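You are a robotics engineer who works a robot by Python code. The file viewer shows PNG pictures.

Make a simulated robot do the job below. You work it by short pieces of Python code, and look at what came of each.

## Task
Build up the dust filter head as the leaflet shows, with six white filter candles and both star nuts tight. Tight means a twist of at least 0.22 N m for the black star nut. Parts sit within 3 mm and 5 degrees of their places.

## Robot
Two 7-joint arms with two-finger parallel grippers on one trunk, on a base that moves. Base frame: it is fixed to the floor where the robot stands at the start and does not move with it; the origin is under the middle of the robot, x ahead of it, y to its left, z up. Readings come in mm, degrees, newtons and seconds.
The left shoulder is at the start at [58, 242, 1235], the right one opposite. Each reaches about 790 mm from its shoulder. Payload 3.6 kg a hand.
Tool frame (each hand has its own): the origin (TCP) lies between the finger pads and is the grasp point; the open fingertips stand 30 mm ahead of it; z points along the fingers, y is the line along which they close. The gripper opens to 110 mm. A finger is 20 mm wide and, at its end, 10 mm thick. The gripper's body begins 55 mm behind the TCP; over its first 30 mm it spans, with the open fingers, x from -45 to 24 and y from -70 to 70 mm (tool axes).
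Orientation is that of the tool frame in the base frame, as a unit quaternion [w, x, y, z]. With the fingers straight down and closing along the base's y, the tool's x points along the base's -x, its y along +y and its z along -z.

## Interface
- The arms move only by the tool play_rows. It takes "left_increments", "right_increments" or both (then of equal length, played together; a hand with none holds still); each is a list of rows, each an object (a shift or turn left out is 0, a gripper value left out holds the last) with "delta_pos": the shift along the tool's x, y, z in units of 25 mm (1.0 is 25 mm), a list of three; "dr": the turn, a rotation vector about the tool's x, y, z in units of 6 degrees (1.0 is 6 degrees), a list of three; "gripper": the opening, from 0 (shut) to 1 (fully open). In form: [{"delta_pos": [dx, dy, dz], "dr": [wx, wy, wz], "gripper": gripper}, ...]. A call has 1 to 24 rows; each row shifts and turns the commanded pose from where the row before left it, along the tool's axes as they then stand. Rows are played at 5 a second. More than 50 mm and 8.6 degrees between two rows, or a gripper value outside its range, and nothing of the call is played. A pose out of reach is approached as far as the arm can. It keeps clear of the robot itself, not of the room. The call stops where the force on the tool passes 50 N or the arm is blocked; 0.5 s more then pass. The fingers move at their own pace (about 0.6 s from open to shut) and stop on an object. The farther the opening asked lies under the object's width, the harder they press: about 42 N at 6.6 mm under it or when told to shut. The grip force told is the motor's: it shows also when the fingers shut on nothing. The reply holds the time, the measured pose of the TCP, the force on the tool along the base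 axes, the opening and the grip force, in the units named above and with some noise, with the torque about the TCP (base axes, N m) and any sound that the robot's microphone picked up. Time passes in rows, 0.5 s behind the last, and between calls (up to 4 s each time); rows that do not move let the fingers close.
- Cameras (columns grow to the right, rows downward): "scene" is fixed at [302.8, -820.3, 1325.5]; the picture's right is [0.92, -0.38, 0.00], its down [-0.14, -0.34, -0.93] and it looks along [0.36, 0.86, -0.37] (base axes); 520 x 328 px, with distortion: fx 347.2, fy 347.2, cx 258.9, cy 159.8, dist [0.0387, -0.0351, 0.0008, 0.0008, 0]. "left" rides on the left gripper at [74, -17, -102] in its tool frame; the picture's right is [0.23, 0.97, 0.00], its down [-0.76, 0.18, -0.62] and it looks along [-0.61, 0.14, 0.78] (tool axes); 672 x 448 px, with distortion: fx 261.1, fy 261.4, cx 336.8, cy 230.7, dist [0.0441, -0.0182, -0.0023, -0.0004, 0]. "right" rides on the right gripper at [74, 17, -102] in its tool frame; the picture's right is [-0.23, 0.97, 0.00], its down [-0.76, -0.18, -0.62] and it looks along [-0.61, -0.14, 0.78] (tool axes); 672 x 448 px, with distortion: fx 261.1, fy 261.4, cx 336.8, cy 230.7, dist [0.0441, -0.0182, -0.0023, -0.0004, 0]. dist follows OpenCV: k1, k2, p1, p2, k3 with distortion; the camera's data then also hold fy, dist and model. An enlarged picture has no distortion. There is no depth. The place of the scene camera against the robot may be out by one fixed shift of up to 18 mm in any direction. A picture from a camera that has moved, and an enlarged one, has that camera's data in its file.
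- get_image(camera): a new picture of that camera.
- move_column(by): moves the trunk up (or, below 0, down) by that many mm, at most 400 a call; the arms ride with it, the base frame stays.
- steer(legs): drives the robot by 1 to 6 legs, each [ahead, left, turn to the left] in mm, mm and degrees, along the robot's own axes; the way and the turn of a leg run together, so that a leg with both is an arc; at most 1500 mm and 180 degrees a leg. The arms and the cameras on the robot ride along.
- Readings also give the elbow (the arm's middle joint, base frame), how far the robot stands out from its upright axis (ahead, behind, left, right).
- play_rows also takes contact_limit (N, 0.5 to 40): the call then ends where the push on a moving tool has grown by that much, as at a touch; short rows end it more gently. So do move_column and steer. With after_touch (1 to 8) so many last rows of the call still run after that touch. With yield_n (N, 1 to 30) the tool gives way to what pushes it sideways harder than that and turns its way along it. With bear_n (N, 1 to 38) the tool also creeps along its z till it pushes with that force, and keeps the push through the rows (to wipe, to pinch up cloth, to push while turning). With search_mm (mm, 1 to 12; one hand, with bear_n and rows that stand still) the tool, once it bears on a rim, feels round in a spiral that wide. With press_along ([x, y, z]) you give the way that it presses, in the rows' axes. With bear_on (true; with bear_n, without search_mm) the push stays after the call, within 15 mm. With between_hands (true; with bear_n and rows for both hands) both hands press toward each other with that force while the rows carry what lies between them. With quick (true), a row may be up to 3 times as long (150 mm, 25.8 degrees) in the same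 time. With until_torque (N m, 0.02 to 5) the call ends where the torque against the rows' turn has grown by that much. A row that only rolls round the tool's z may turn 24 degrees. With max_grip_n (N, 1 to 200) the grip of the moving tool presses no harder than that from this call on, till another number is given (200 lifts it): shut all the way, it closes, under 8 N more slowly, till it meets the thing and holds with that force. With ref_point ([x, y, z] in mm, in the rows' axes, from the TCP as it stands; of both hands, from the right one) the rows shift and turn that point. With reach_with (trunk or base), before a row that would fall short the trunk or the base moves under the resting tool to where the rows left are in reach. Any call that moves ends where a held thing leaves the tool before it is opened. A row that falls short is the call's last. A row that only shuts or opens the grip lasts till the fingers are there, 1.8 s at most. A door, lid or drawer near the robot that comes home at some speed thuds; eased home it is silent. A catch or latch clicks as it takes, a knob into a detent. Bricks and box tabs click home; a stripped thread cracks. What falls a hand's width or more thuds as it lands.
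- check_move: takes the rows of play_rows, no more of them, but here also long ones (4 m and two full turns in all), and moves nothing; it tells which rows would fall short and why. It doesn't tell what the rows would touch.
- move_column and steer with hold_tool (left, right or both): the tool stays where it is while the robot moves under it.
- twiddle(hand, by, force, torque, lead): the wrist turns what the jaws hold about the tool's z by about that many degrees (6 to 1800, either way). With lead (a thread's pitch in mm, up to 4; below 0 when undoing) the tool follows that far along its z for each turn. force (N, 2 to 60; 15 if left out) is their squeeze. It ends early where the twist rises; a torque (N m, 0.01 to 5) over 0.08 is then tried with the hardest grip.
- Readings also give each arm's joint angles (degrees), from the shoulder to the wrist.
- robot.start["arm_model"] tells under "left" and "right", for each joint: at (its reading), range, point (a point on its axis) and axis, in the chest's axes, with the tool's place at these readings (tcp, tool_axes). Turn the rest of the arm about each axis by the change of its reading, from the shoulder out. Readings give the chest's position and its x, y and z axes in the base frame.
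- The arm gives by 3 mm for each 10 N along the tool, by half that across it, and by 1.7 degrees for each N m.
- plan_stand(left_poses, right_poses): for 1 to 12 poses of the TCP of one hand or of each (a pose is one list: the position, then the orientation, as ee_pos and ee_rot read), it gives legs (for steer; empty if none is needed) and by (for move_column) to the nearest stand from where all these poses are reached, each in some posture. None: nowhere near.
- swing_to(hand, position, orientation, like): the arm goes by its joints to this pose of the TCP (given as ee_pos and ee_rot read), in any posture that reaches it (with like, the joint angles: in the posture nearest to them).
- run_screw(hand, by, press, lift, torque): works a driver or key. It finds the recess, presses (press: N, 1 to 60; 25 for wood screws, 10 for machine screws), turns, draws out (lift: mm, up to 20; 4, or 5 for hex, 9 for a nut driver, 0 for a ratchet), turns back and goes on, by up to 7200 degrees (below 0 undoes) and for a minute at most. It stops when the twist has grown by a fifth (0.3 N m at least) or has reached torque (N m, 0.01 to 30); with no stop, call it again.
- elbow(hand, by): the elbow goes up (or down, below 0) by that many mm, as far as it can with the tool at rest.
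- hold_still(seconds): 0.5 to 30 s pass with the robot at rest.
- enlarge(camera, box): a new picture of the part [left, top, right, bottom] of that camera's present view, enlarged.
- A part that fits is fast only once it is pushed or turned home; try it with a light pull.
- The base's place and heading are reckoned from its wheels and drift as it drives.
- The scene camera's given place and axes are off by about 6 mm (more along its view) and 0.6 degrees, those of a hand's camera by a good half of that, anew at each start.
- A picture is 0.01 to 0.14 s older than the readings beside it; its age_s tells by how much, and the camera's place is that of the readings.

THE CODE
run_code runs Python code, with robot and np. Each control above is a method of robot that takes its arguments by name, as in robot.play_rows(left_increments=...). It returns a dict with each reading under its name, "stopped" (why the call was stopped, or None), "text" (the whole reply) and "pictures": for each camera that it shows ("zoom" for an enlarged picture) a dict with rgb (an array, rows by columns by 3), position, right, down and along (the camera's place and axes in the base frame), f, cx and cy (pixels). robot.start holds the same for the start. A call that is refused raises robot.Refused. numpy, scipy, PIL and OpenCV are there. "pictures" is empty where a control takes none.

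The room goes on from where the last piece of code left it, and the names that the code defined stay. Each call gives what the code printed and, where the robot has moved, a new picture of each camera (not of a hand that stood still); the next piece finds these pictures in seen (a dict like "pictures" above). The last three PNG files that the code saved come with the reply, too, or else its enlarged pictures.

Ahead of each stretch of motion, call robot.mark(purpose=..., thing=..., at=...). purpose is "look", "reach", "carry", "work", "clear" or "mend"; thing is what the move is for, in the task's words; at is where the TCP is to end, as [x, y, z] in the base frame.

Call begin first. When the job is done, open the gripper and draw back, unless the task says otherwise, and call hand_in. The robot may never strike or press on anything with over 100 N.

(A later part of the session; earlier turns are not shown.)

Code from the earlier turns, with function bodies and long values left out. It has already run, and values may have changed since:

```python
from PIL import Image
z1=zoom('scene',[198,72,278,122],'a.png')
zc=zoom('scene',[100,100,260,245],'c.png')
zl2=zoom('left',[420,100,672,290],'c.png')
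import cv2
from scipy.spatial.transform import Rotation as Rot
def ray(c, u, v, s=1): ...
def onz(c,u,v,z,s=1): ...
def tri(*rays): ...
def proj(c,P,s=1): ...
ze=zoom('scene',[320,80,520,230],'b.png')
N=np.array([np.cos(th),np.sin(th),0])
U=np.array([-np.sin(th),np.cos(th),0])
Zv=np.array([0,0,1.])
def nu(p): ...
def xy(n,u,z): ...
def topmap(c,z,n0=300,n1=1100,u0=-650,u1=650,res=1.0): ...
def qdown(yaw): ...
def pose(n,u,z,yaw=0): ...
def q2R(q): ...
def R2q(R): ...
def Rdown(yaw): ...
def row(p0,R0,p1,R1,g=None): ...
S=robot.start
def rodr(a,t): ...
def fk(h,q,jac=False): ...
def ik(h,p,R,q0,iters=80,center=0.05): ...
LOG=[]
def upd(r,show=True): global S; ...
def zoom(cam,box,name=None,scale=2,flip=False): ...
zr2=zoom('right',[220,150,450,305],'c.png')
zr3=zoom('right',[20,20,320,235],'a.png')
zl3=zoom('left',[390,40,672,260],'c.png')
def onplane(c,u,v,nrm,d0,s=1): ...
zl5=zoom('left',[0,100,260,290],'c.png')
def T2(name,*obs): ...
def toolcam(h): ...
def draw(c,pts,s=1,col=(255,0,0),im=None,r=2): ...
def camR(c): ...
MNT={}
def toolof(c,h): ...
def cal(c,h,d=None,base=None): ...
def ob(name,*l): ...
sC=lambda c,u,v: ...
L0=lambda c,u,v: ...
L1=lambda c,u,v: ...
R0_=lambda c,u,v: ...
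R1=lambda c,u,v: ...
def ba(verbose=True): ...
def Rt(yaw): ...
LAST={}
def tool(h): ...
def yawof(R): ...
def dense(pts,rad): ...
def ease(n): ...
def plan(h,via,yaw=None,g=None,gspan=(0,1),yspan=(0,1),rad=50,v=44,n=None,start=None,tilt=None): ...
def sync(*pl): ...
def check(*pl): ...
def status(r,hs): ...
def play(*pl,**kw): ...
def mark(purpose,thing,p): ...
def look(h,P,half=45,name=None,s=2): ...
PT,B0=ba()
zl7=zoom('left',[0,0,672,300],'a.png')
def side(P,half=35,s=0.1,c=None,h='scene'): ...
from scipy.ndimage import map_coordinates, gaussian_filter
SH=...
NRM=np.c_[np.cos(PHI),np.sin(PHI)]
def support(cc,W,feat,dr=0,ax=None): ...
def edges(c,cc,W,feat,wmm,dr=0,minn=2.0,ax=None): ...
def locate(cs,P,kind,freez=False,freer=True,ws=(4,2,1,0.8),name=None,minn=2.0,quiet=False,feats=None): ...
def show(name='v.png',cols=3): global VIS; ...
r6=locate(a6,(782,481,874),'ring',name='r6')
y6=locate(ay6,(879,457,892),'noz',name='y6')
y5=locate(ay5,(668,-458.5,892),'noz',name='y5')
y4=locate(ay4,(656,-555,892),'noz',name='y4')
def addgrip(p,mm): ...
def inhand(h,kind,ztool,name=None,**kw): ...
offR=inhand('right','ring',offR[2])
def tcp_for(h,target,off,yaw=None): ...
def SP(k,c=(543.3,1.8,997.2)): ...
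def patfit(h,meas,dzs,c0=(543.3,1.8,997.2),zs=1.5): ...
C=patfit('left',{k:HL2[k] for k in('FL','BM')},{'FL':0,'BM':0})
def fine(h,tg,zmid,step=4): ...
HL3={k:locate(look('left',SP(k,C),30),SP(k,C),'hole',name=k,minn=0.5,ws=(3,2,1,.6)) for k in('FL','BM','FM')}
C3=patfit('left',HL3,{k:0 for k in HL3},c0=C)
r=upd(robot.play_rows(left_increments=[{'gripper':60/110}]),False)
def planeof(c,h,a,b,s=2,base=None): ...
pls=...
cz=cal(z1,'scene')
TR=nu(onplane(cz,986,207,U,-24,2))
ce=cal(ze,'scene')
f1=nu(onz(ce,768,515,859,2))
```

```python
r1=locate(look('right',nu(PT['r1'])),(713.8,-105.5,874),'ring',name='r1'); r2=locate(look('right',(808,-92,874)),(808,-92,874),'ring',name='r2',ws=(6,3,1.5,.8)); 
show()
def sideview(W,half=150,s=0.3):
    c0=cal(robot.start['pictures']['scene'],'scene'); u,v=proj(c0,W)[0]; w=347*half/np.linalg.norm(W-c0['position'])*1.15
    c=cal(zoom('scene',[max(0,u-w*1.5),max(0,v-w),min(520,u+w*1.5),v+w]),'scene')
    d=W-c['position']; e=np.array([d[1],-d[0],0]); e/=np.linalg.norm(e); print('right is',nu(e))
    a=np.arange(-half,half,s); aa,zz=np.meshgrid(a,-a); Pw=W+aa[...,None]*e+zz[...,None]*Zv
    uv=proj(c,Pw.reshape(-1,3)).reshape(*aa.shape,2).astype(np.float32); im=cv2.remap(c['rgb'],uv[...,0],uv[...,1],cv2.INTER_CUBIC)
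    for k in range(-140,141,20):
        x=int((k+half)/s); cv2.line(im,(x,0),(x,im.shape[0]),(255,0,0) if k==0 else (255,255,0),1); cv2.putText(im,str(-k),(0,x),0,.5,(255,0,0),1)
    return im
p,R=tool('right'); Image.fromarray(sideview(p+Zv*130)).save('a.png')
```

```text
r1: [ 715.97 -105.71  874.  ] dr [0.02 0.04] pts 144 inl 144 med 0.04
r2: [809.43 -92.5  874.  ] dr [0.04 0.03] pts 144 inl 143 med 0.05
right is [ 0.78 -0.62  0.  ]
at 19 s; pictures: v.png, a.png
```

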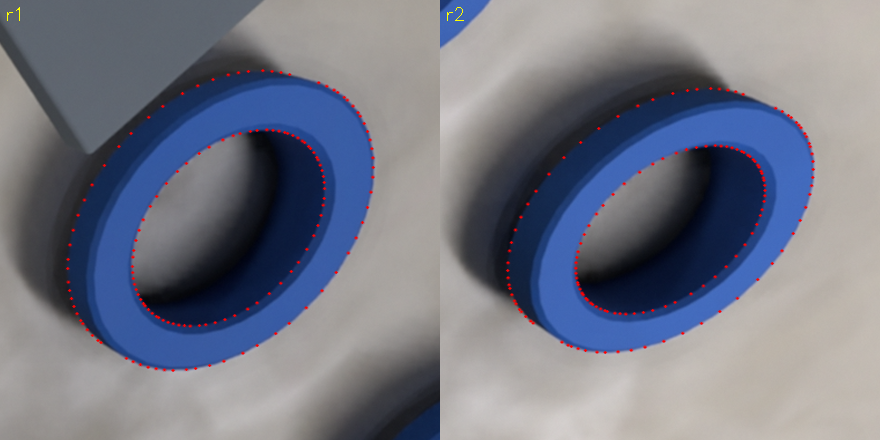

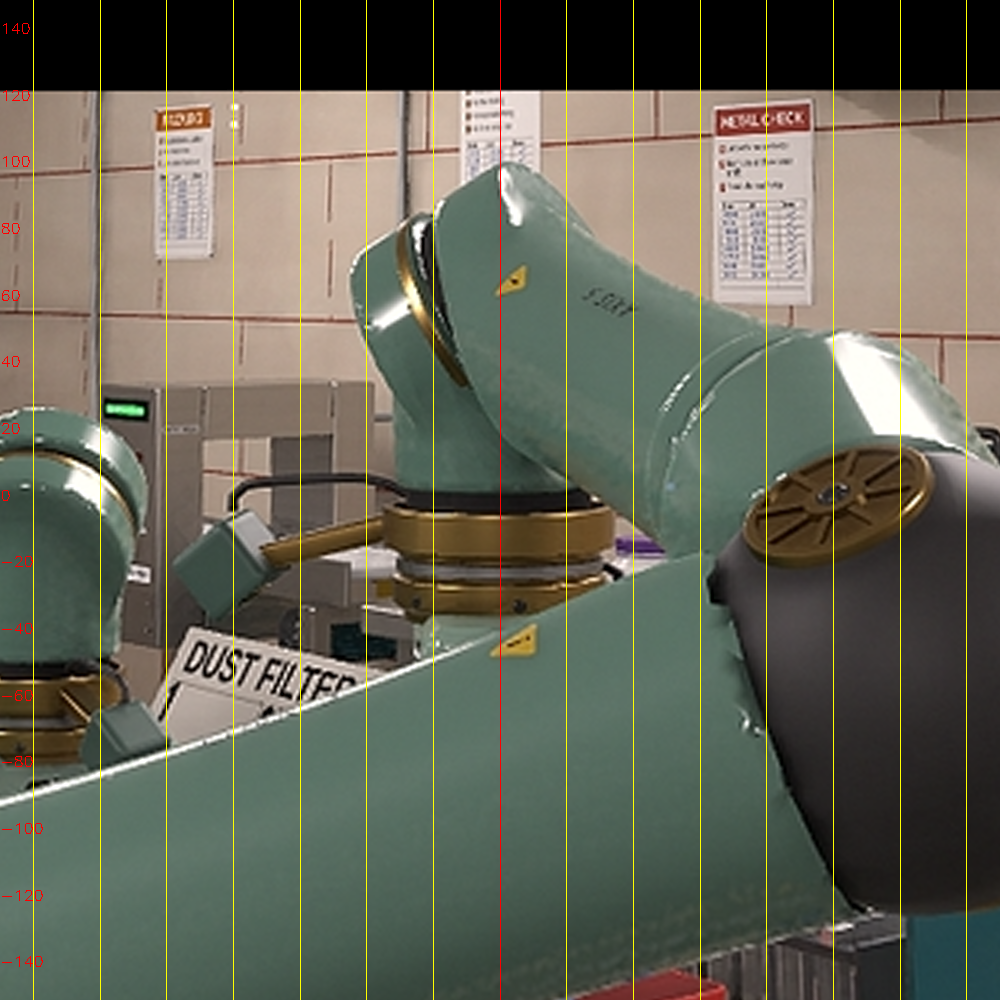

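```python
from scipy.spatial import cKDTree
def boxpts(a,b,s=6):
    g=[np.linspace(a[i],b[i],max(2,int(abs(b[i]-a[i])/s)+2)) for i in range(3)]
    P=np.stack(np.meshgrid(*g,indexing='ij'),-1); m=np.ones(P.shape[:3],bool); m[1:-1,1:-1,1:-1]=False; return P[m]
def cylpts(c,r,z0,z1,s=5):
    a=np.linspace(0,2*np.pi,max(8,int(2*np.pi*r/s)),endpoint=False)
    P=[[c[0]+rr*np.cos(t),c[1]+rr*np.sin(t),z] for t in a for rr,z in [(r,z) for z in np.linspace(z0,z1,max(2,int((z1-z0)/s)+1))]+[(r*.6,z1),(r*.6,z0)]]
    return np.array(P)
def quad(a,b,c,d,s=5):
    a,b,c,d=map(lambda x:np.array(x,float),(a,b,c,d)); i=np.linspace(0,1,int(np.linalg.norm(b-a)/s)+2)[:,None,None]; j=np.linspace(0,1,int(np.linalg.norm(d-a)/s)+2)[None,:,None]
    return ((a*(1-i)+b*i)*(1-j)+(d*(1-i)+c*i)*j).reshape(-1,3)
OBS={'leaflet':quad((671,-22,860),(701,400,860),(852,395,1119),(820,-31,1119)),
 'leaflet2':np.vstack([quad((1051,-577,859),(1051,-161,859),(900,-161,1121),(900,-577,1121)),quad((877,-491,859),(1040,-491,859),(925,-491,1075),(924,-491,1075)),quad((877,-245,859),(1040,-245,859),(925,-245,1075),(924,-245,1075))]),
 'stand':boxpts((462,-143,991),(624,147,997)),'studR':cylpts((542.6,-120.2),4,997,1064,3),'studL':cylpts((544,124),4,997,1064,3),
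 'legs':np.vstack([cylpts((a,b),7,862,991) for a in(474,612) for b in(-131,135)]),
 'rack':boxpts((724,-364,857),(848,-164,912)),'hopper':np.vstack([boxpts((505,-522,857),(609,-318,911)),boxpts((505,-425,905),(609,-411,920))]),
 'bin':boxpts((928,300,857),(1080,500,920),8),'plate':np.vstack([boxpts((465,203,874),(586,483,879)),boxpts((518,312,879),(532,374,902))])}
CAND={k:nu(PT['k'+k]) for k in('FR','FM','FL','BR','BM','BL')}
for k,p in CAND.items(): OBS['k'+k]=np.vstack([cylpts(p,21,971,985),cylpts(p,16,912,971)])
for k,p in dict(y1=nu(PT['y1']),y2=nu(PT['y2']),y3=nu(PT['y3']),y4=y4,y5=y5,y6=y6).items(): OBS[k]=cylpts(p,16,870,892)
for k in('nut1','nut2'): OBS[k]=cylpts(nu(PT[k]),20,863,877)
TREES={}
def handpts(h,w,held=None):
    sg=-1 if h=='left' else 1
    P=[boxpts((-24,-53,-100),(24,53,-55),8),boxpts((-45,-6,-125),(-24,6,-70),8),boxpts((62,sg*17-14,-128),(98,sg*17+16,-92),8),cylpts((0,0),36,-165,-100,8),cylpts((0,0),47,-235,-165,8)]
    for s_ in(-1,1): P+=[boxpts((-10,s_*w/2,0),(10,s_*(w/2+10),32),5),boxpts((-12,s_*w/2,-55),(12,s_*(w/2+16),6),6)]
    if held: P.append(cylpts((0,0),*held))
    return np.vstack(P)
BN=np.array([N,U,Zv])
def clear(pl,w=60,held=None,skip=(),lim=25,arm=True):
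    h=pl['h']; HP=handpts(h,w,held); out={}; ps=pl['poses']; q=np.array(S[h+'_joint angles'],float)
    Cp=np.array(S['chest position']);CR=np.array(S['chest axes']).T
    for i in range(1,len(ps)):
        pts=[]
        for f in(1/3,2/3,1):
            p=ps[i-1][0]*(1-f)+ps[i][0]*f; R=ps[i-1][1]*Rot.from_rotvec((ps[i-1][1].inv()*ps[i][1]).as_rotvec()*f); pts.append((p+R.apply(HP))@BN.T)
        pts=np.vstack(pts)
        if arm:
            q,err,mg,jp=ik(h,CR.T@(ps[i][0]-Cp),CR.T@ps[i][1].as_matrix(),q,iters=22,center=.02)
            fa=np.linspace(CR@jp[3]+Cp,CR@jp[5]+Cp,20)@BN.T; rr=np.linspace(58,38,20)
        for k,O in OBS.items():
            if k in skip: continue
            if k not in TREES or TREES[k][0] is not O: TREES[k]=(O,cKDTree(O))
            d=TREES[k][1].query(pts,distance_upper_bound=lim)[0].min()
            if d<out.get(k,(lim,))[0]: out[k]=(round(float(d),1),i)
            if arm:
                d=(TREES[k][1].query(fa)[0]-rr).min()
                if d<out.get('arm-'+k,(lim+15,))[0]: out['arm-'+k]=(round(float(d),1),i)
    print(h,'clearance',out,'q',q.round(0) if arm else ''); return out
C=np.array([543.1,2.3,997.2])
pl=plan('left',[(582,72,1125),(640,300,1125),(720,490,1090),(783.7,483,1010),(783.7,482.6,925)],yaw=150,yspan=(.12,.7),rad=70)
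pr=plan('right',[(*SP('FR',C)[:2],1125),tcp_for('right',SP('FR',C)+[0,0,27],offR)],rad=50)
pl,pr=sync(pl,pr); check(pl,pr); clear(pl); clear(pr,50,held=(25,20,37));
```

```text
19 rows: every row is in reach
left clearance {'stand': (3.7, 1), 'studL': (14.8, 3)} q [ 105.   51. -102.   47. -113.  102.  -66.]
right clearance {'studR': (21.1, 9), 'stand': (10.4, 19)} q [124.  19. -89. 126. -99. 102. -71.]
at 19 s; pictures: scene
```

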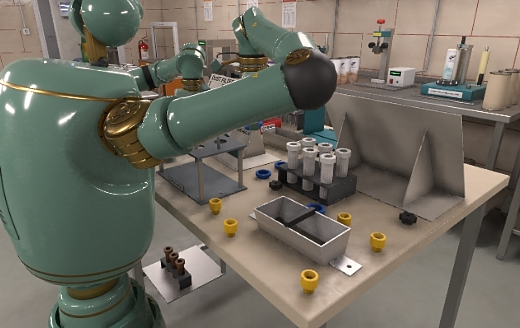

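```python
mark('carry','blue rings',pr['end']); r=play(pl,pr)
FILL={'BL':'ring'}
TOP={None:0,'ring':9,'cand':23,'noz':44}
def visible(h,P,margin=25):
    cc=cal(LAST[h],h); W=xy(*P); d=(W-cc['position'])@cc['along']
    if d<30: return False
    u,v=proj(cc,W)[0]; return margin<u<672-margin and margin-15<v<(255 if 100<u<560 else 300)
def standfit(h,skip=(),only=None,c0=None):
    c0=C if c0 is None else c0; tool(h); m={};dz={}
    for k in (only or ('FR','FM','FL','BR','BM','BL')):
        kind=FILL.get(k); P=SP(k,c0)+[0,0,TOP[kind]]
        if k in skip or not visible(h,P): continue
        m[k]=locate(look(h,P,36),P,kind or 'hole',name=k,minn=2 if kind else .5,ws=(4,2,1,.6)); dz[k]=TOP[kind]
    return patfit(h,m,dz,c0=c0),m
offR=inhand('right','ring',offR[2])
CR_,m=standfit('right',skip=('FR',))
r6=locate(look('left',r6,36),r6,'ring',name='r6',freez=True,freer=False)
show()
```

```text
left: tcp [784.94 485.66 924.88] (read [784.48 485.04 925.4 ]) yaw 149.93 tilt [-0.07 -0.2 ] F [-0.6, 0.2, 0.1] M [0.01, -0.01, -0.02] w 59.8 gf 0.0 q [95.8, 51.0, -81.8, 45.5, -131.0, 110.3, -71.2] elbow [ 499.  428. 1118.]
right: tcp [ 505.25  -64.98 1045.03] (read [ 504.21  -65.02 1044.7 ]) yaw -35.04 tilt [ 0.19 -0.06] F [-0.2, 0.7, 0.0] M [0.0, 0.02, 0.0] w 48.5 gf 24.1 q [118.1, 17.8, -83.4, 125.4, -105.5, 109.8, -72.3] elbow [ 566. -351. 1226.]
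t 24.1 stopped: None chest [ 259.53  -34.55 1137.5 ] ["left joints allow a turn about the tool's z of: [100.0, -250.0]", "right joints allow a turn about the tool's z of: [270.0, -100.0]"]
right held: [ 504.65  -64.87 1024.78] dr [-0.  0.] pts 129 inl 119 med 0.08
right offset in tool [ 0.57 -0.19 20.25]
FM: [504.85   2.07 997.2 ] dr [-0.12] pts 72 inl 71 med 0.09
BR: [575.19 -70.66 997.2 ] dr [-5.32] pts 27 inl 27 med 0.09
BM: [580.94   1.53 997.2 ] dr [-0.13] pts 72 inl 65 med 0.08
stand centre [542.16   1.61 998.08] res [ 0.4  0.2 -5.3 -1.7  0.   0.1]
r6: [783.56 482.95 873.85] dr [-0.  0.] pts 144 inl 144 med 0.03
at 24 s; pictures: scene, right, left, v.png
```

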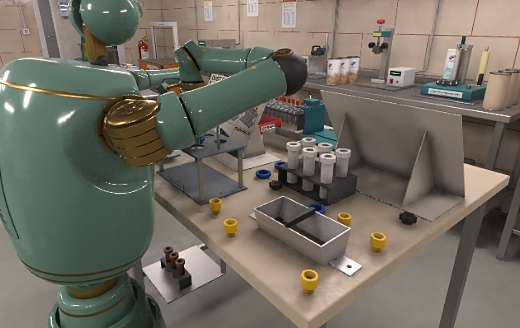

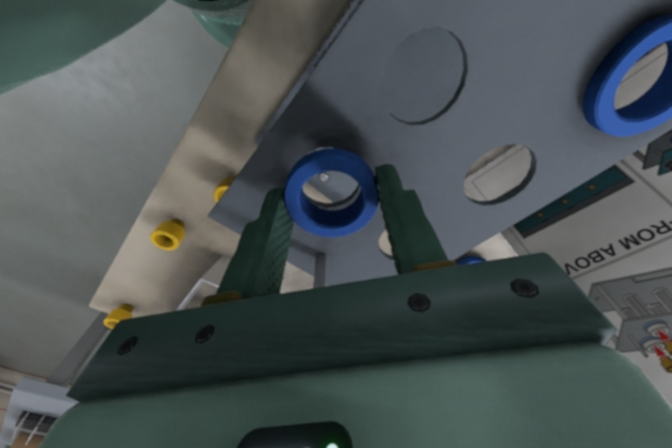

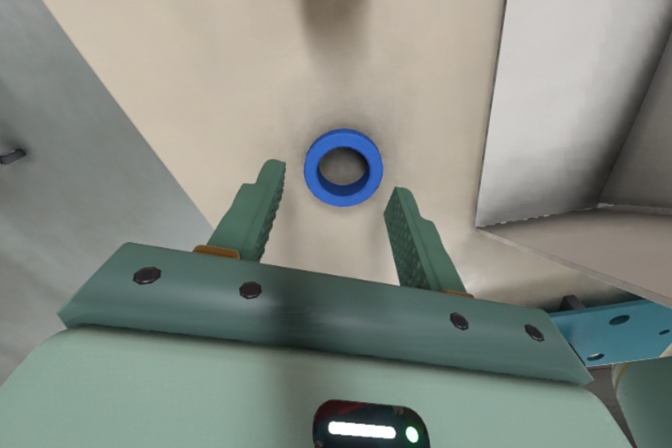

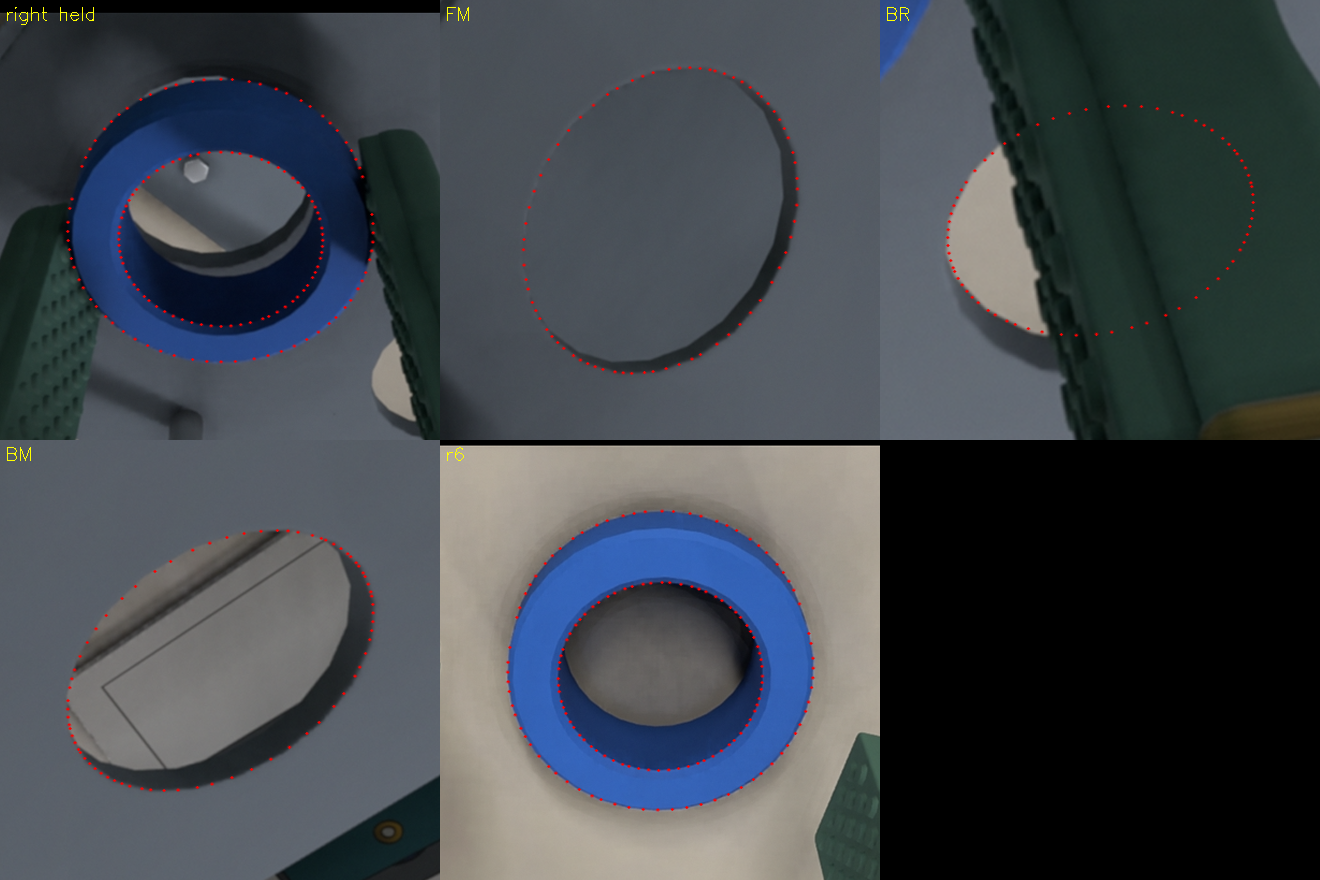

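```python
INFO={}
_loc=locate
def standfit(h,skip=(),only=None,c0=None):
    c0=C if c0 is None else c0; tool(h); m={};dz={}
    import io,contextlib
    for k in (only or ('FR','FM','FL','BR','BM','BL')):
        kind=FILL.get(k); P=SP(k,c0)+[0,0,TOP[kind]]
        if k in skip or not visible(h,P): continue
        b=io.StringIO()
        with contextlib.redirect_stdout(b): Q=locate(look(h,P,36),P,kind or 'hole',name=k,minn=2 if kind else .5,ws=(4,2,1,.6))
        t=b.getvalue().strip(); inl=int(t.split('inl')[1].split()[0]); dr=np.array([float(x) for x in t.split('dr [')[1].split(']')[0].split()])
        good=inl>=(80 if kind else 36) and np.abs(dr).max()<.7
        print(t,'' if good else 'DROPPED')
        if good: m[k]=Q; dz[k]=TOP[kind]
    return patfit(h,m,dz,c0=c0),m
m.pop('BR'); CR_=patfit('right',m,{k:0 for k in m},c0=C)
def pad(*pl):
    n=max(len(p['rows']) for p in pl)
    for p in pl: p['rows']=p['rows']+[{'delta_pos':[0,0,0]}]*(n-len(p['rows']))
    return pl
tg=tcp_for('right',SP('FR',CR_),offR); tg[2]=1029.5
pr=fine('right',tg,1041,step=3); pl=fine('left',(r6[0],r6[1],r6[2]+24),918,step=5)
pl,pr=pad(pl,pr)
mark('carry','blue rings',pr['end']); r=play(pl,pr,contact_limit=6)
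o=inhand('right','ring',offR[2]); VIS=[]
```

```text
stand centre [542.81   1.79 997.35] res [-0.   0.1  0.  -0.1]
left: tcp [782.84 480.85 897.69] (read [783.25 481.34 899.2 ]) yaw 150.01 tilt [-0.14 -0.19] F [0.3, 0.2, -0.4] M [-0.02, -0.01, 0.01] w 59.8 gf 0.0 q [92.1, 50.9, -80.5, 46.4, -129.7, 106.5, -68.4] elbow [ 501.  431. 1106.]
right: tcp [ 503.4   -70.9  1029.79] (read [ 503.86  -69.62 1030.3 ]) yaw -35.04 tilt [-0.16 -0.03] F [-0.9, -0.2, 1.4] M [-0.05, 0.04, -0.04] w 48.5 gf 23.9 q [116.4, 18.6, -84.8, 127.3, -107.4, 108.2, -70.9] elbow [ 567. -354. 1215.]
t 26.6 stopped: None chest [ 259.44  -34.52 1137.5 ] ["left joints allow a turn about the tool's z of: [100.0, -250.0]", "right joints allow a turn about the tool's z of: [270.0, -100.0]"]
right held: [ 502.84  -70.62 1009.6 ] dr [-0.  0.] pts 129 inl 116 med 0.08
right offset in tool [ 0.63 -0.15 20.19]
at 27 s; pictures: scene, right, left, 217_zoom.png
```

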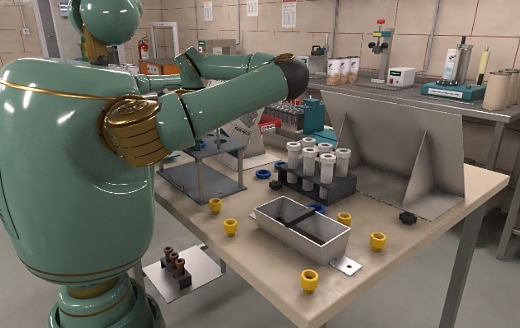

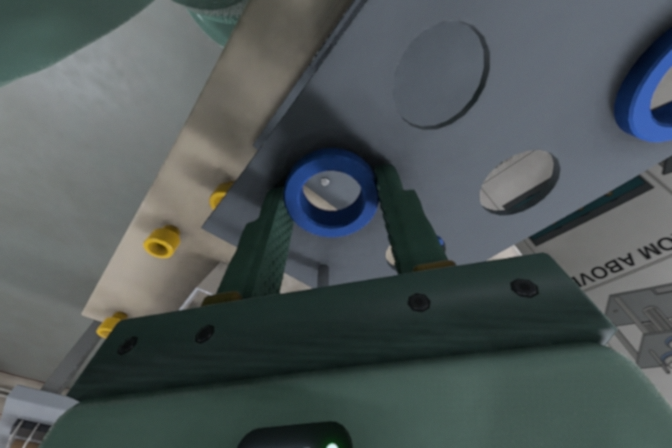

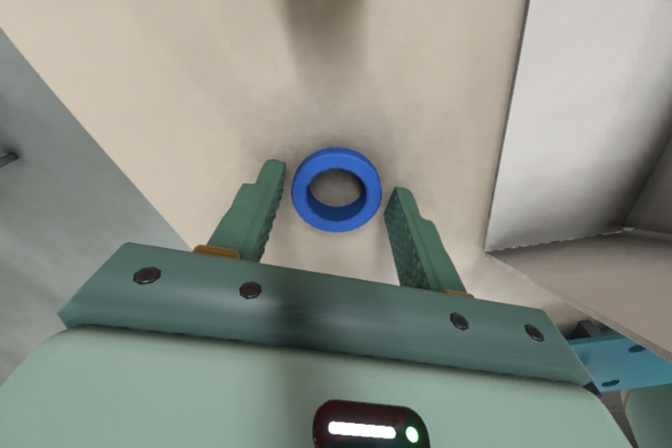

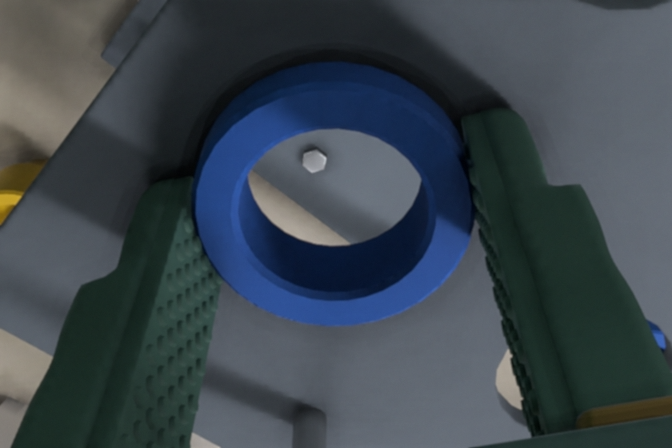

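```python
CR2,m=standfit('right',skip=('FR','BR')); print(SP('FR',CR2))
o=inhand('left','ring',24); VIS=[]
print([ (l['right_ee_pos'],l['left_ee_pos']) for l in LOG[-6:]])
```

```text
FM: [503.49  -0.18 997.2 ] dr [-0.11] pts 72 inl 72 med 0.08 
BM: [579.61  -0.72 997.2 ] dr [-0.13] pts 72 inl 68 med 0.11 
stand centre [541.42  -0.47 997.39] res [-0.   0.1  0.  -0.1]
[503.02 -70.25 997.39]
left held: [782.06 482.34 874.06] dr [-0.  0.] pts 144 inl 143 med 0.03
left offset in tool [-1.34 -0.95 23.63]
[([608.0, -74.8, 1118.3], [535.5, 235.2, 1122.0]), ([608.1, -75.0, 1118.3], [533.2, 236.7, 1042.6]), ([607.7, -75.1, 1118.4], [534.4, 238.0, 1030.1]), ([607.9, -75.2, 1118.4], [534.8, 238.1, 1030.0]), ([501.4, 84.0, 1044.7], [610.1, 691.7, 925.4]), ([502.4, 79.5, 1030.3], [610.0, 687.8, 899.2])]
at 27 s; pictures: 221_zoom.png, 223_zoom.png, 226_zoom.png
```

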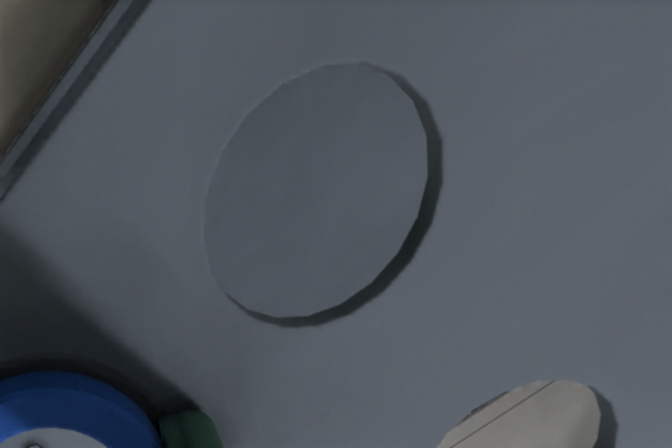

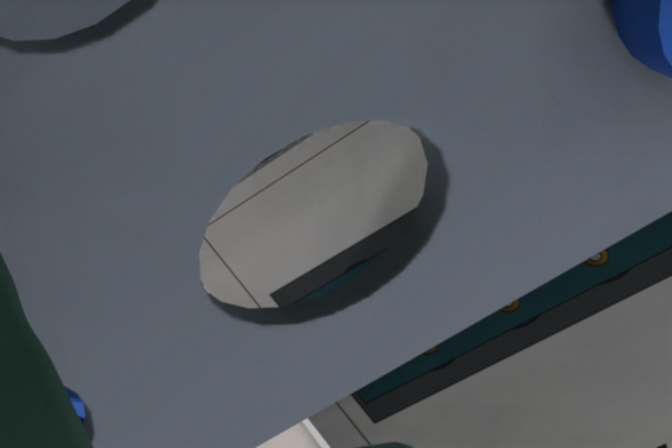

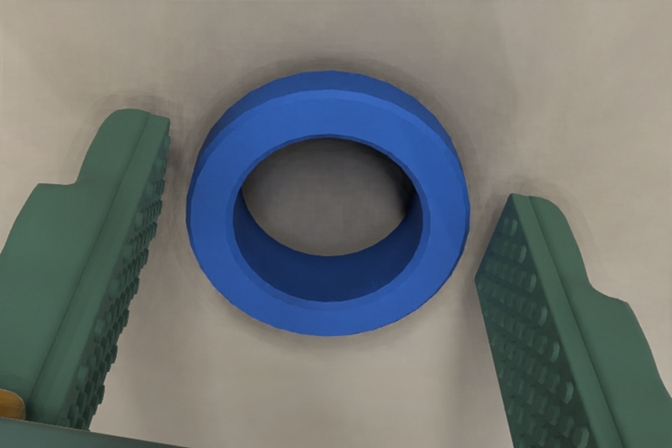

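```python
def rpose(h): return np.array(S[h+'_ee_pos'],float),q2R(S[h+'_ee_rot'])
def patch(c,h):
    p,R=rpose(h); t,M=MNT[h]; A=R.as_matrix()@M
    c=dict(c); c.update(position=p+R.apply(t),right=A[:,0],down=A[:,1],along=A[:,2],h=h); return c
BASEC={h:{k:v for k,v in robot.start['pictures'][h].items() if k!='rgb'} for h in('left','right')}
def tool(h):
    LAST[h]=patch(BASEC[h],h); return rpose(h)
def look(h,P,half=45,name=None,s=2):
    tool(h); cc=cal(LAST[h],h); W=xy(*P)
    u,v=proj(cc,W)[0]; d=(W-cc['position'])@cc['along']; w=max(38,cc['f']*half/d*1.1)
    return patch(zoom(h,[max(0,u-1.5*w),max(0,v-w),min(672,u+1.5*w),min(448,v+w)],name,s),h)
def status(r,hs):
    for h in hs:
        p,R=tool(h); tl=np.degrees((Rt(yawof(R)).inv()*R).as_rotvec())
        print(f"{h}: tcp {nu(p)} yaw {yawof(R):.2f} tilt {tl[:2]} F {r[h+'_contact_force']} M {r[h+'_moment']} w {r[h+'_grip_width']} gf {r[h+'_gripper_force']} q {r[h+'_joint angles']} elbow {nu(np.array(r[h+'_elbow'])).round(0)}")
    known=('clock','left_','right_','trunk travel','robot x','stands out','chest ','left joints','right joints','stopped in')
    print('t',r['clock'],'stopped:',r['stopped'],'chest',nu(np.array(r['chest position'])),[l for l in r['text'].split('\n') if not l.startswith(known)])
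mark('reach','blue ring',xy(783.5,483,898))
r=upd(robot.play_rows(left_increments=[{'gripper':0}],right_increments=[{'gripper':60/110}],max_grip_n=25),False); status(r,['left','right'])
offL=inhand('left','ring',23.6)
Q=locate(look('right',SP('FR',C)+[0,0,9],36),SP('FR',C)+[-1,-1,9],'ring',freez=True,freer=False,name='FR seated'); FILL['FR']='ring'
r3=locate([zr2,zr3],(668,-366,874),'ring',name='r3',ws=(5,3,1.5,1))
show()
```

```text
left: tcp [783.05 481.71 899.3 ] yaw 149.82 tilt [-0.1   0.13] F [0.2, 1.1, 1.6] M [0.05, -0.01, -0.02] w 47.8 gf 22.2 q [92.0, 51.2, -80.3, 46.6, -129.5, 106.3, -68.4] elbow [ 500.  430. 1105.]
right: tcp [ 504.33  -69.45 1030.3 ] yaw -35.16 tilt [-0.13 -0.09] F [0.3, -0.3, 1.2] M [-0.03, 0.01, -0.03] w 59.6 gf 0.1 q [116.4, 18.5, -84.9, 127.1, -107.3, 108.2, -71.0] elbow [ 567. -354. 1215.]
t 27.4 stopped: None chest [ 259.41  -34.62 1137.5 ] []
left held: [782.61 482.24 875.6 ] dr [-0.  0.] pts 133 inl 130 med 0.04
left offset in tool [-0.7  -0.27 23.7 ]
FR seated: [ 503.58  -69.34 1006.27] dr [-0.  0.] pts 139 inl 123 med 0.07
r3: [ 670.39 -366.47  874.  ] dr [-0.3  -0.22] pts 268 inl 255 med 0.10
at 27 s; pictures: scene, right, left, v.png
```

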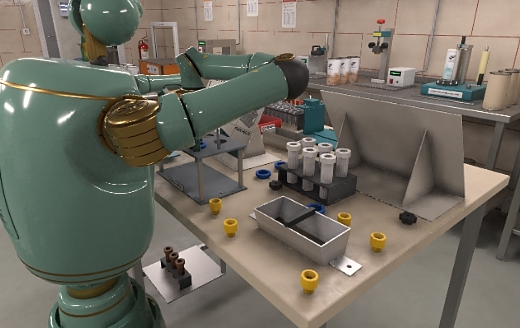

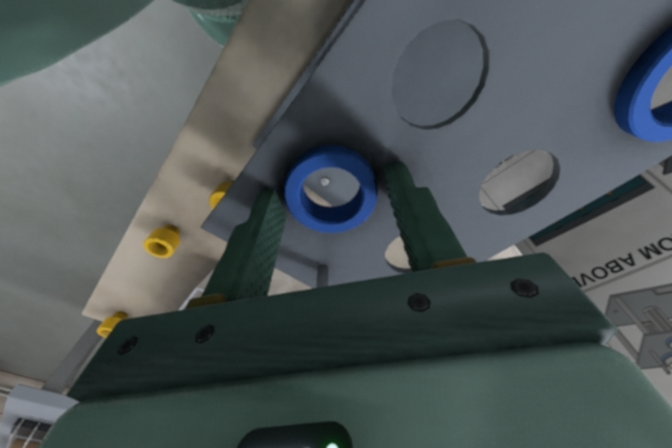

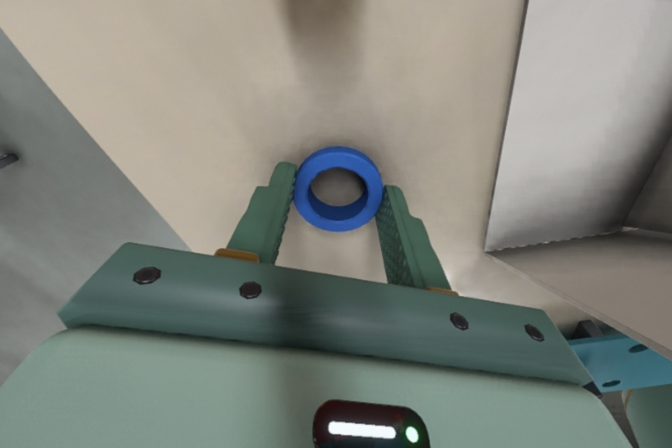

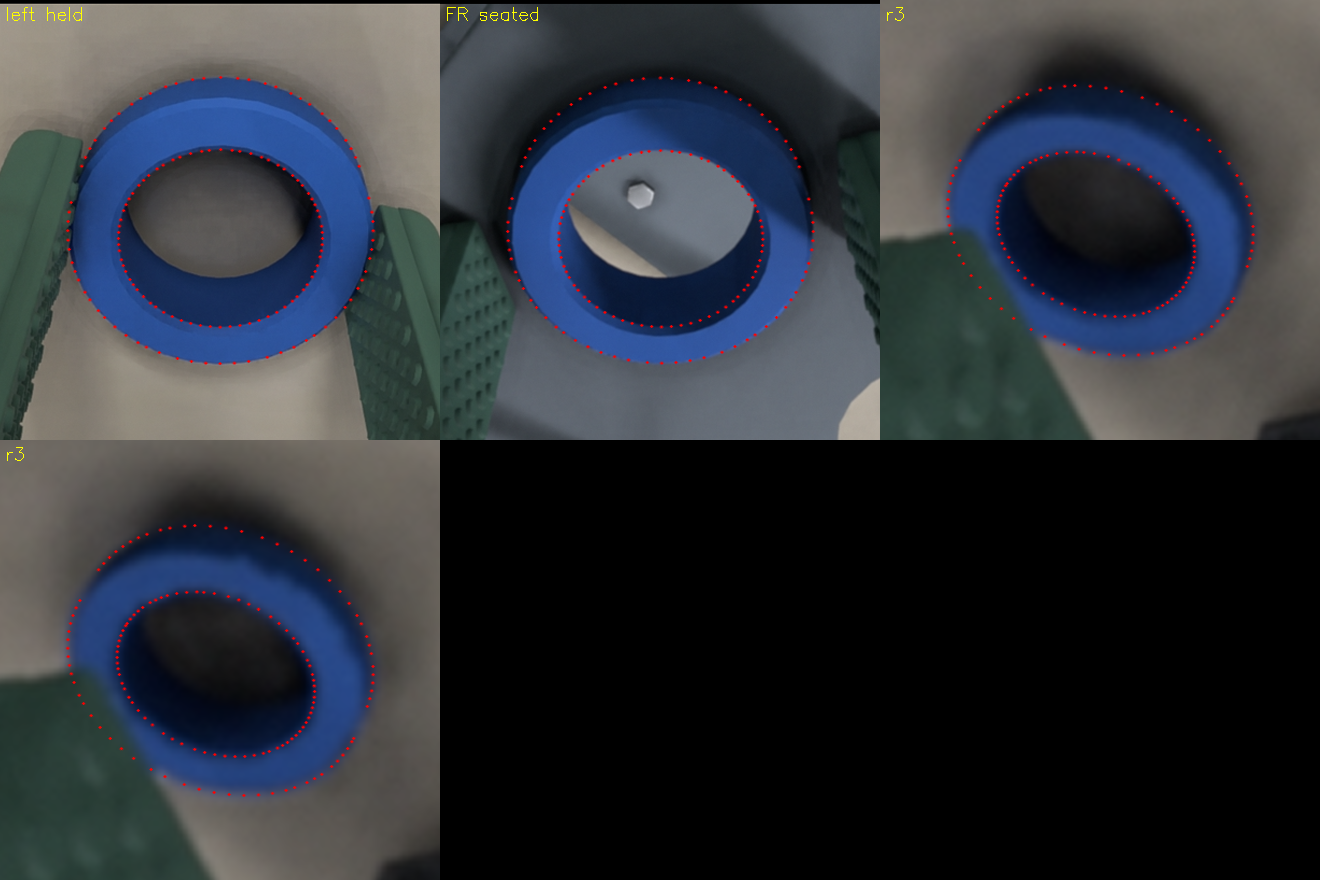

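```python
C=np.array([542.6,1.6,997.3])
pl=plan('left',[(783,483,1000),(700,480,1100),(560,280,1122),(*SP('FL',C)[:2],1122),tcp_for('left',SP('FL',C)+[0,0,27],offL,100)],yaw=100,yspan=(.35,.85),rad=[60,70,70,45])
pr=plan('right',[(504,-69,1122),(600,-260,1122),(655,-366,1050),(670,-366.5,925)],yaw=-18,yspan=(.15,.7),rad=60)
pl,pr=sync(pl,pr); ok=check(pl,pr); clear(pl,50,held=(25,23,41)); clear(pr,60);
```

```text
19 rows: every row is in reach
left clearance {'studL': (15.5, 16), 'stand': (10.0, 19)} q [ 123.   35.  -87.  135. -100.  107.  -13.]
right clearance {'stand': (4.1, 1), 'legs': (23.4, 1), 'kFR': (22.8, 19)} q [ 115.   62. -110.  107. -115.   96. -148.]
at 27 s; pictures: scene
```

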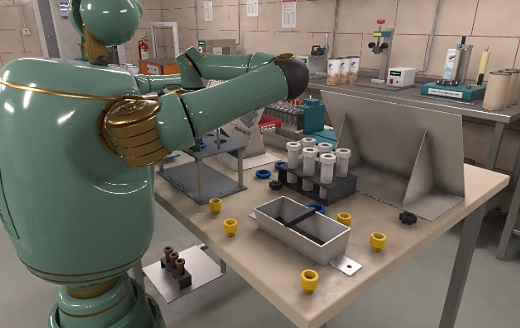

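```python
mark('carry','blue rings',pl['end']); r=play(pl,pr)
offL=inhand('left','ring',offL[2])
CL_,m=standfit('left',skip=('FL',))
r3=locate(look('right',r3,36),r3,'ring',name='r3',freez=True,freer=False)
show()
```

```text
left: tcp [ 505.38   70.88 1046.  ] yaw 100.47 tilt [ 0.14 -0.22] F [-0.2, 0.1, -0.6] M [0.02, 0.0, -0.01] w 47.8 gf 21.6 q [109.3, 32.3, -73.0, 135.3, -113.5, 124.5, -17.0] elbow [ 557.  349. 1177.]
right: tcp [ 670.63 -364.45  922.6 ] yaw -17.66 tilt [-0.23  0.46] F [0.8, 0.0, -0.1] M [0.0, 0.01, 0.03] w 59.6 gf 0.1 q [110.7, 62.3, -105.1, 107.0, -117.7, 98.7, -149.1] elbow [ 443. -541. 1151.]
t 31.7 stopped: None chest [ 260.11  -36.09 1134.5 ] []
left held: [ 505.61   71.6  1022.61] dr [-0.  0.] pts 128 inl 116 med 0.05
left offset in tool [-0.57 -0.3  23.39]
FM: [505.07   4.15 997.3 ] dr [-0.77] pts 72 inl 59 med 0.13 DROPPED
BL: [ 582.13   74.91 1006.3 ] dr [-0.33  0.91] pts 140 inl 106 med 0.21 DROPPED
stand centre [542.6   1.6 997.3] res []
r3: [ 670.33 -366.81  874.35] dr [ 0. -0.] pts 144 inl 144 med 0.02
at 32 s; pictures: scene, right, left, v.png
```

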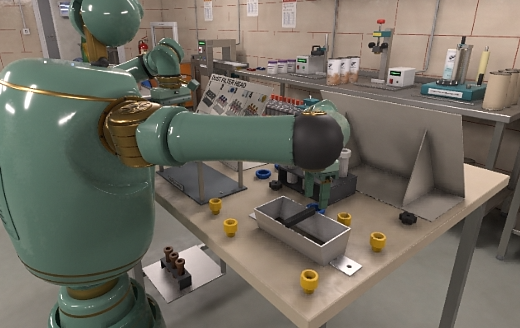

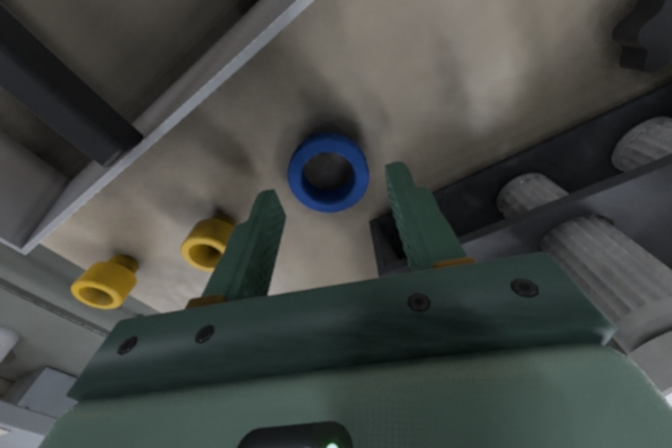

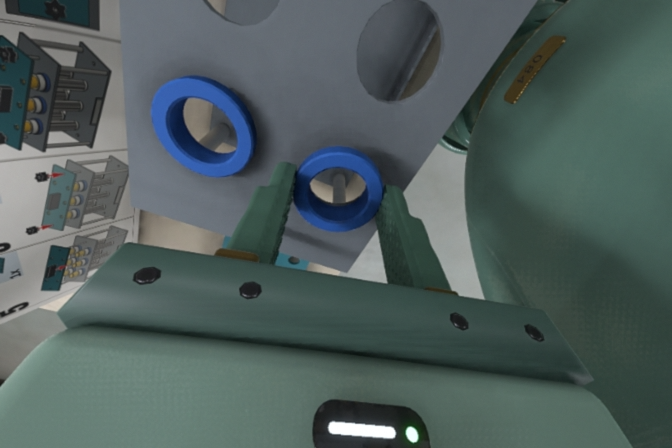

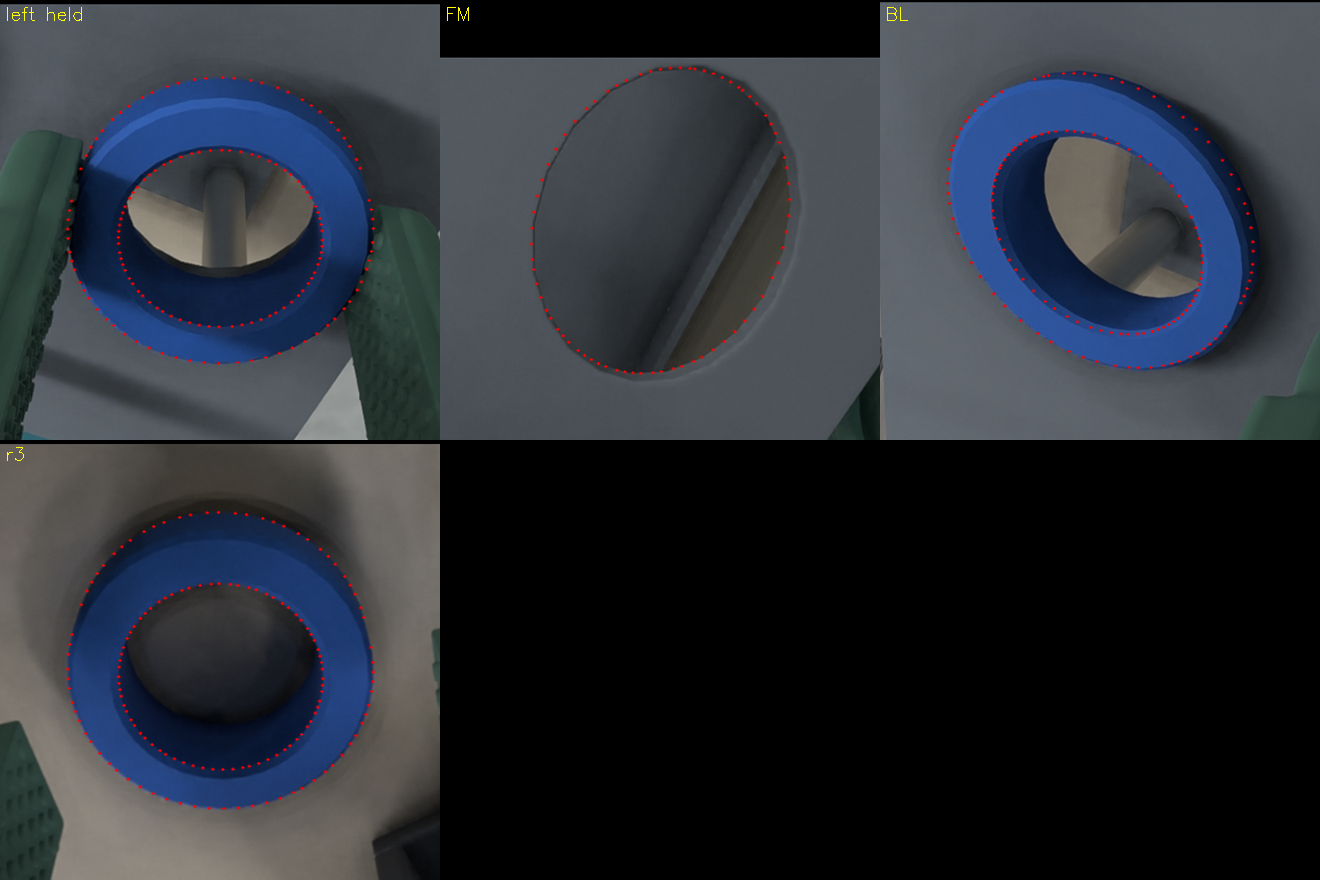

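```python
def coarse(c,P,kind,rng=5,step=.4,feats=None):
    cc=cal(c,c['h']); W=xy(*P)
    if 'sm' not in c: c['sm']=gaussian_filter(c['rgb'].astype(np.float32),(1.2,1.2,0))
    if 'gx' not in c: c['gy'],c['gx']=np.gradient(c['sm'],axis=(0,1))
    feats=list(SH[kind] if feats is None else feats); uv=[];nr=[];J=[]
    if kind=='hole': feats.append([(-5,20.1)])
    for j,f in enumerate(feats):
        a=support(cc,W,f)[0]; keep=np.ones(len(a),bool)
        if kind=='hole' and j==1: keep=support(cc,W,f)[1]<support(cc,W,feats[0])[1]-2
        uv.append(a[keep]); nr.append(NRM[keep]); J.append(np.stack([support(cc,W+N,f)[0]-a,support(cc,W+U,f)[0]-a],-1)[keep])
    uv=np.vstack(uv);nr=np.vstack(nr);J=np.vstack(J)
    g=np.arange(-rng,rng+.01,step); D=np.stack(np.meshgrid(g,g,indexing='ij'),-1).reshape(-1,2)
    Pp=uv[None]+np.einsum('pij,dj->dpi',J,D); v=0
    for k in range(3):
        gx=map_coordinates(c['gx'][...,k],[Pp[...,1],Pp[...,0]],order=1); gy=map_coordinates(c['gy'][...,k],[Pp[...,1],Pp[...,0]],order=1)
        v=v+(gx*nr[:,0]+gy*nr[:,1])**2
    v=np.sqrt(v); sc=(v/(v+(1.5 if kind=='hole' else 4))).mean(1); d=D[sc.argmax()]
    return np.array(P)+[d[0],d[1],0]
def find(h,P,kind,name=None,freez=False,rng=5,half=36,**kw):
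    c=look(h,P,half); P=coarse(c,P,kind,rng,feats=kw.get('feats'))
    return locate(c,P,kind,name=name,minn=.5 if kind=='hole' else 1.5,ws=(1,1,.7,.5) if freez else (.7,.5,.4),freez=freez,freer=not freez,**kw)
import io,contextlib
def standfit(h,skip=(),only=None,c0=None):
    c0=C if c0 is None else c0; tool(h); m={};dz={}
    for k in (only or ('FR','FM','FL','BR','BM','BL')):
        kind=FILL.get(k); P=SP(k,c0)+[0,0,TOP[kind]]
        if k in skip or not visible(h,P): continue
        b=io.StringIO()
        with contextlib.redirect_stdout(b): Q=find(h,P,kind or 'hole',name=k)
        t=b.getvalue().strip(); inl=int(t.split('inl')[1].split()[0]); dr=np.array([float(x) for x in t.split('dr [')[1].split(']')[0].split()])
        good=inl>=(80 if kind else 36) and np.abs(dr).max()<.6
        print(t,'' if good else 'DROPPED')
        if good: m[k]=Q; dz[k]=TOP[kind]
    return patfit(h,m,dz,c0=c0),m
SH['hole']=[[(0,20.1)]]
CL_,m=standfit('left',skip=('FL',)); print(SP('FL',CL_))
Q=find('left',m['BL'],'ring',freez=True)
show()
```

```text
FM: [504.08   4.23 997.3 ] dr [0.14] pts 72 inl 72 med 0.06 
BL: [ 581.34   74.62 1006.3 ] dr [0.09 0.07] pts 144 inl 141 med 0.04 
stand centre [542.42   4.02 998.84] res [-0. -0.  0.  0.]
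[504.83  74.24 998.84]
ring: [ 581.18   74.38 1006.81] dr [-0.  0.] pts 144 inl 141 med 0.04
at 32 s; pictures: v.png
```

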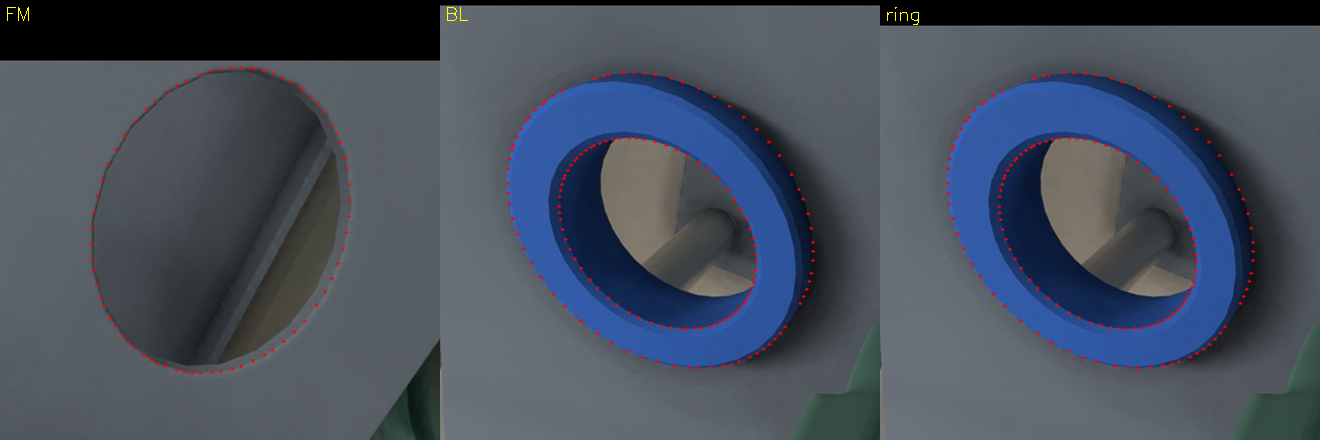

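```python
tg=tcp_for('left',(504.8,74.45,1007),offL); tg[2]=1031.3
pl=fine('left',tg,1043,step=3); pr=fine('right',(r3[0],r3[1],r3[2]+23),917,step=5)
pl,pr=pad(pl,pr)
mark('carry','blue rings',pl['end']); r=play(pl,pr,contact_limit=6)
if r['left_ee_pos'][2]<1033:
    mark('reach','blue ring',pr['end'])
    r=upd(robot.play_rows(right_increments=[{'gripper':0}],left_increments=[{'gripper':60/110}],max_grip_n=25),False); status(r,['left','right'])
    offR=inhand('right','ring',23)
    Q=find('left',SP('FL',CL_)+[0,0,8.5],'ring',freez=True,name='FL seated'); FILL['FL']='ring'
show()
```

```text
left: tcp [ 504.82   72.83 1032.1 ] yaw 99.90 tilt [ 0.08 -0.32] F [0.5, 0.4, -0.7] M [-0.01, 0.02, 0.03] w 47.8 gf 22.0 q [107.6, 33.2, -74.3, 137.0, -115.0, 123.2, -16.5] elbow [ 557.  352. 1170.]
right: tcp [ 671.54 -367.65  896.  ] yaw -18.23 tilt [ 0.11 -0.23] F [-0.7, 0.0, 0.0] M [0.0, -0.02, 0.02] w 59.6 gf 0.1 q [107.3, 62.2, -105.6, 106.7, -119.2, 94.9, -146.7] elbow [ 446. -543. 1141.]
t 33.2 stopped: None chest [ 260.05  -35.96 1134.5 ] []
left: tcp [ 505.05   72.24 1032.  ] yaw 99.80 tilt [-0.26  0.02] F [0.8, -0.2, -0.6] M [-0.01, 0.01, 0.0] w 60.0 gf 0.1 q [107.3, 33.3, -74.1, 136.7, -114.8, 122.9, -16.7] elbow [ 555.  351. 1166.]
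right: tcp [ 669.64 -366.34  896.5 ] yaw -18.23 tilt [ 0.11 -0.23] F [-0.5, 0.6, 0.1] M [0.02, 0.03, -0.01] w 48.6 gf 22.7 q [107.3, 62.3, -105.6, 106.8, -119.2, 94.9, -146.7] elbow [ 445. -540. 1141.]
t 34.0 stopped: None chest [ 260.11  -36.09 1134.5 ] []
right held: [ 667.94 -366.08  874.32] dr [ 0. -0.] pts 129 inl 127 med 0.03
right offset in tool [ 1.79 -0.24 22.18]
FL seated: [ 504.55   72.98 1006.91] dr [-0.  0.] pts 143 inl 134 med 0.05
at 34 s; pictures: scene, right, left, v.png
```

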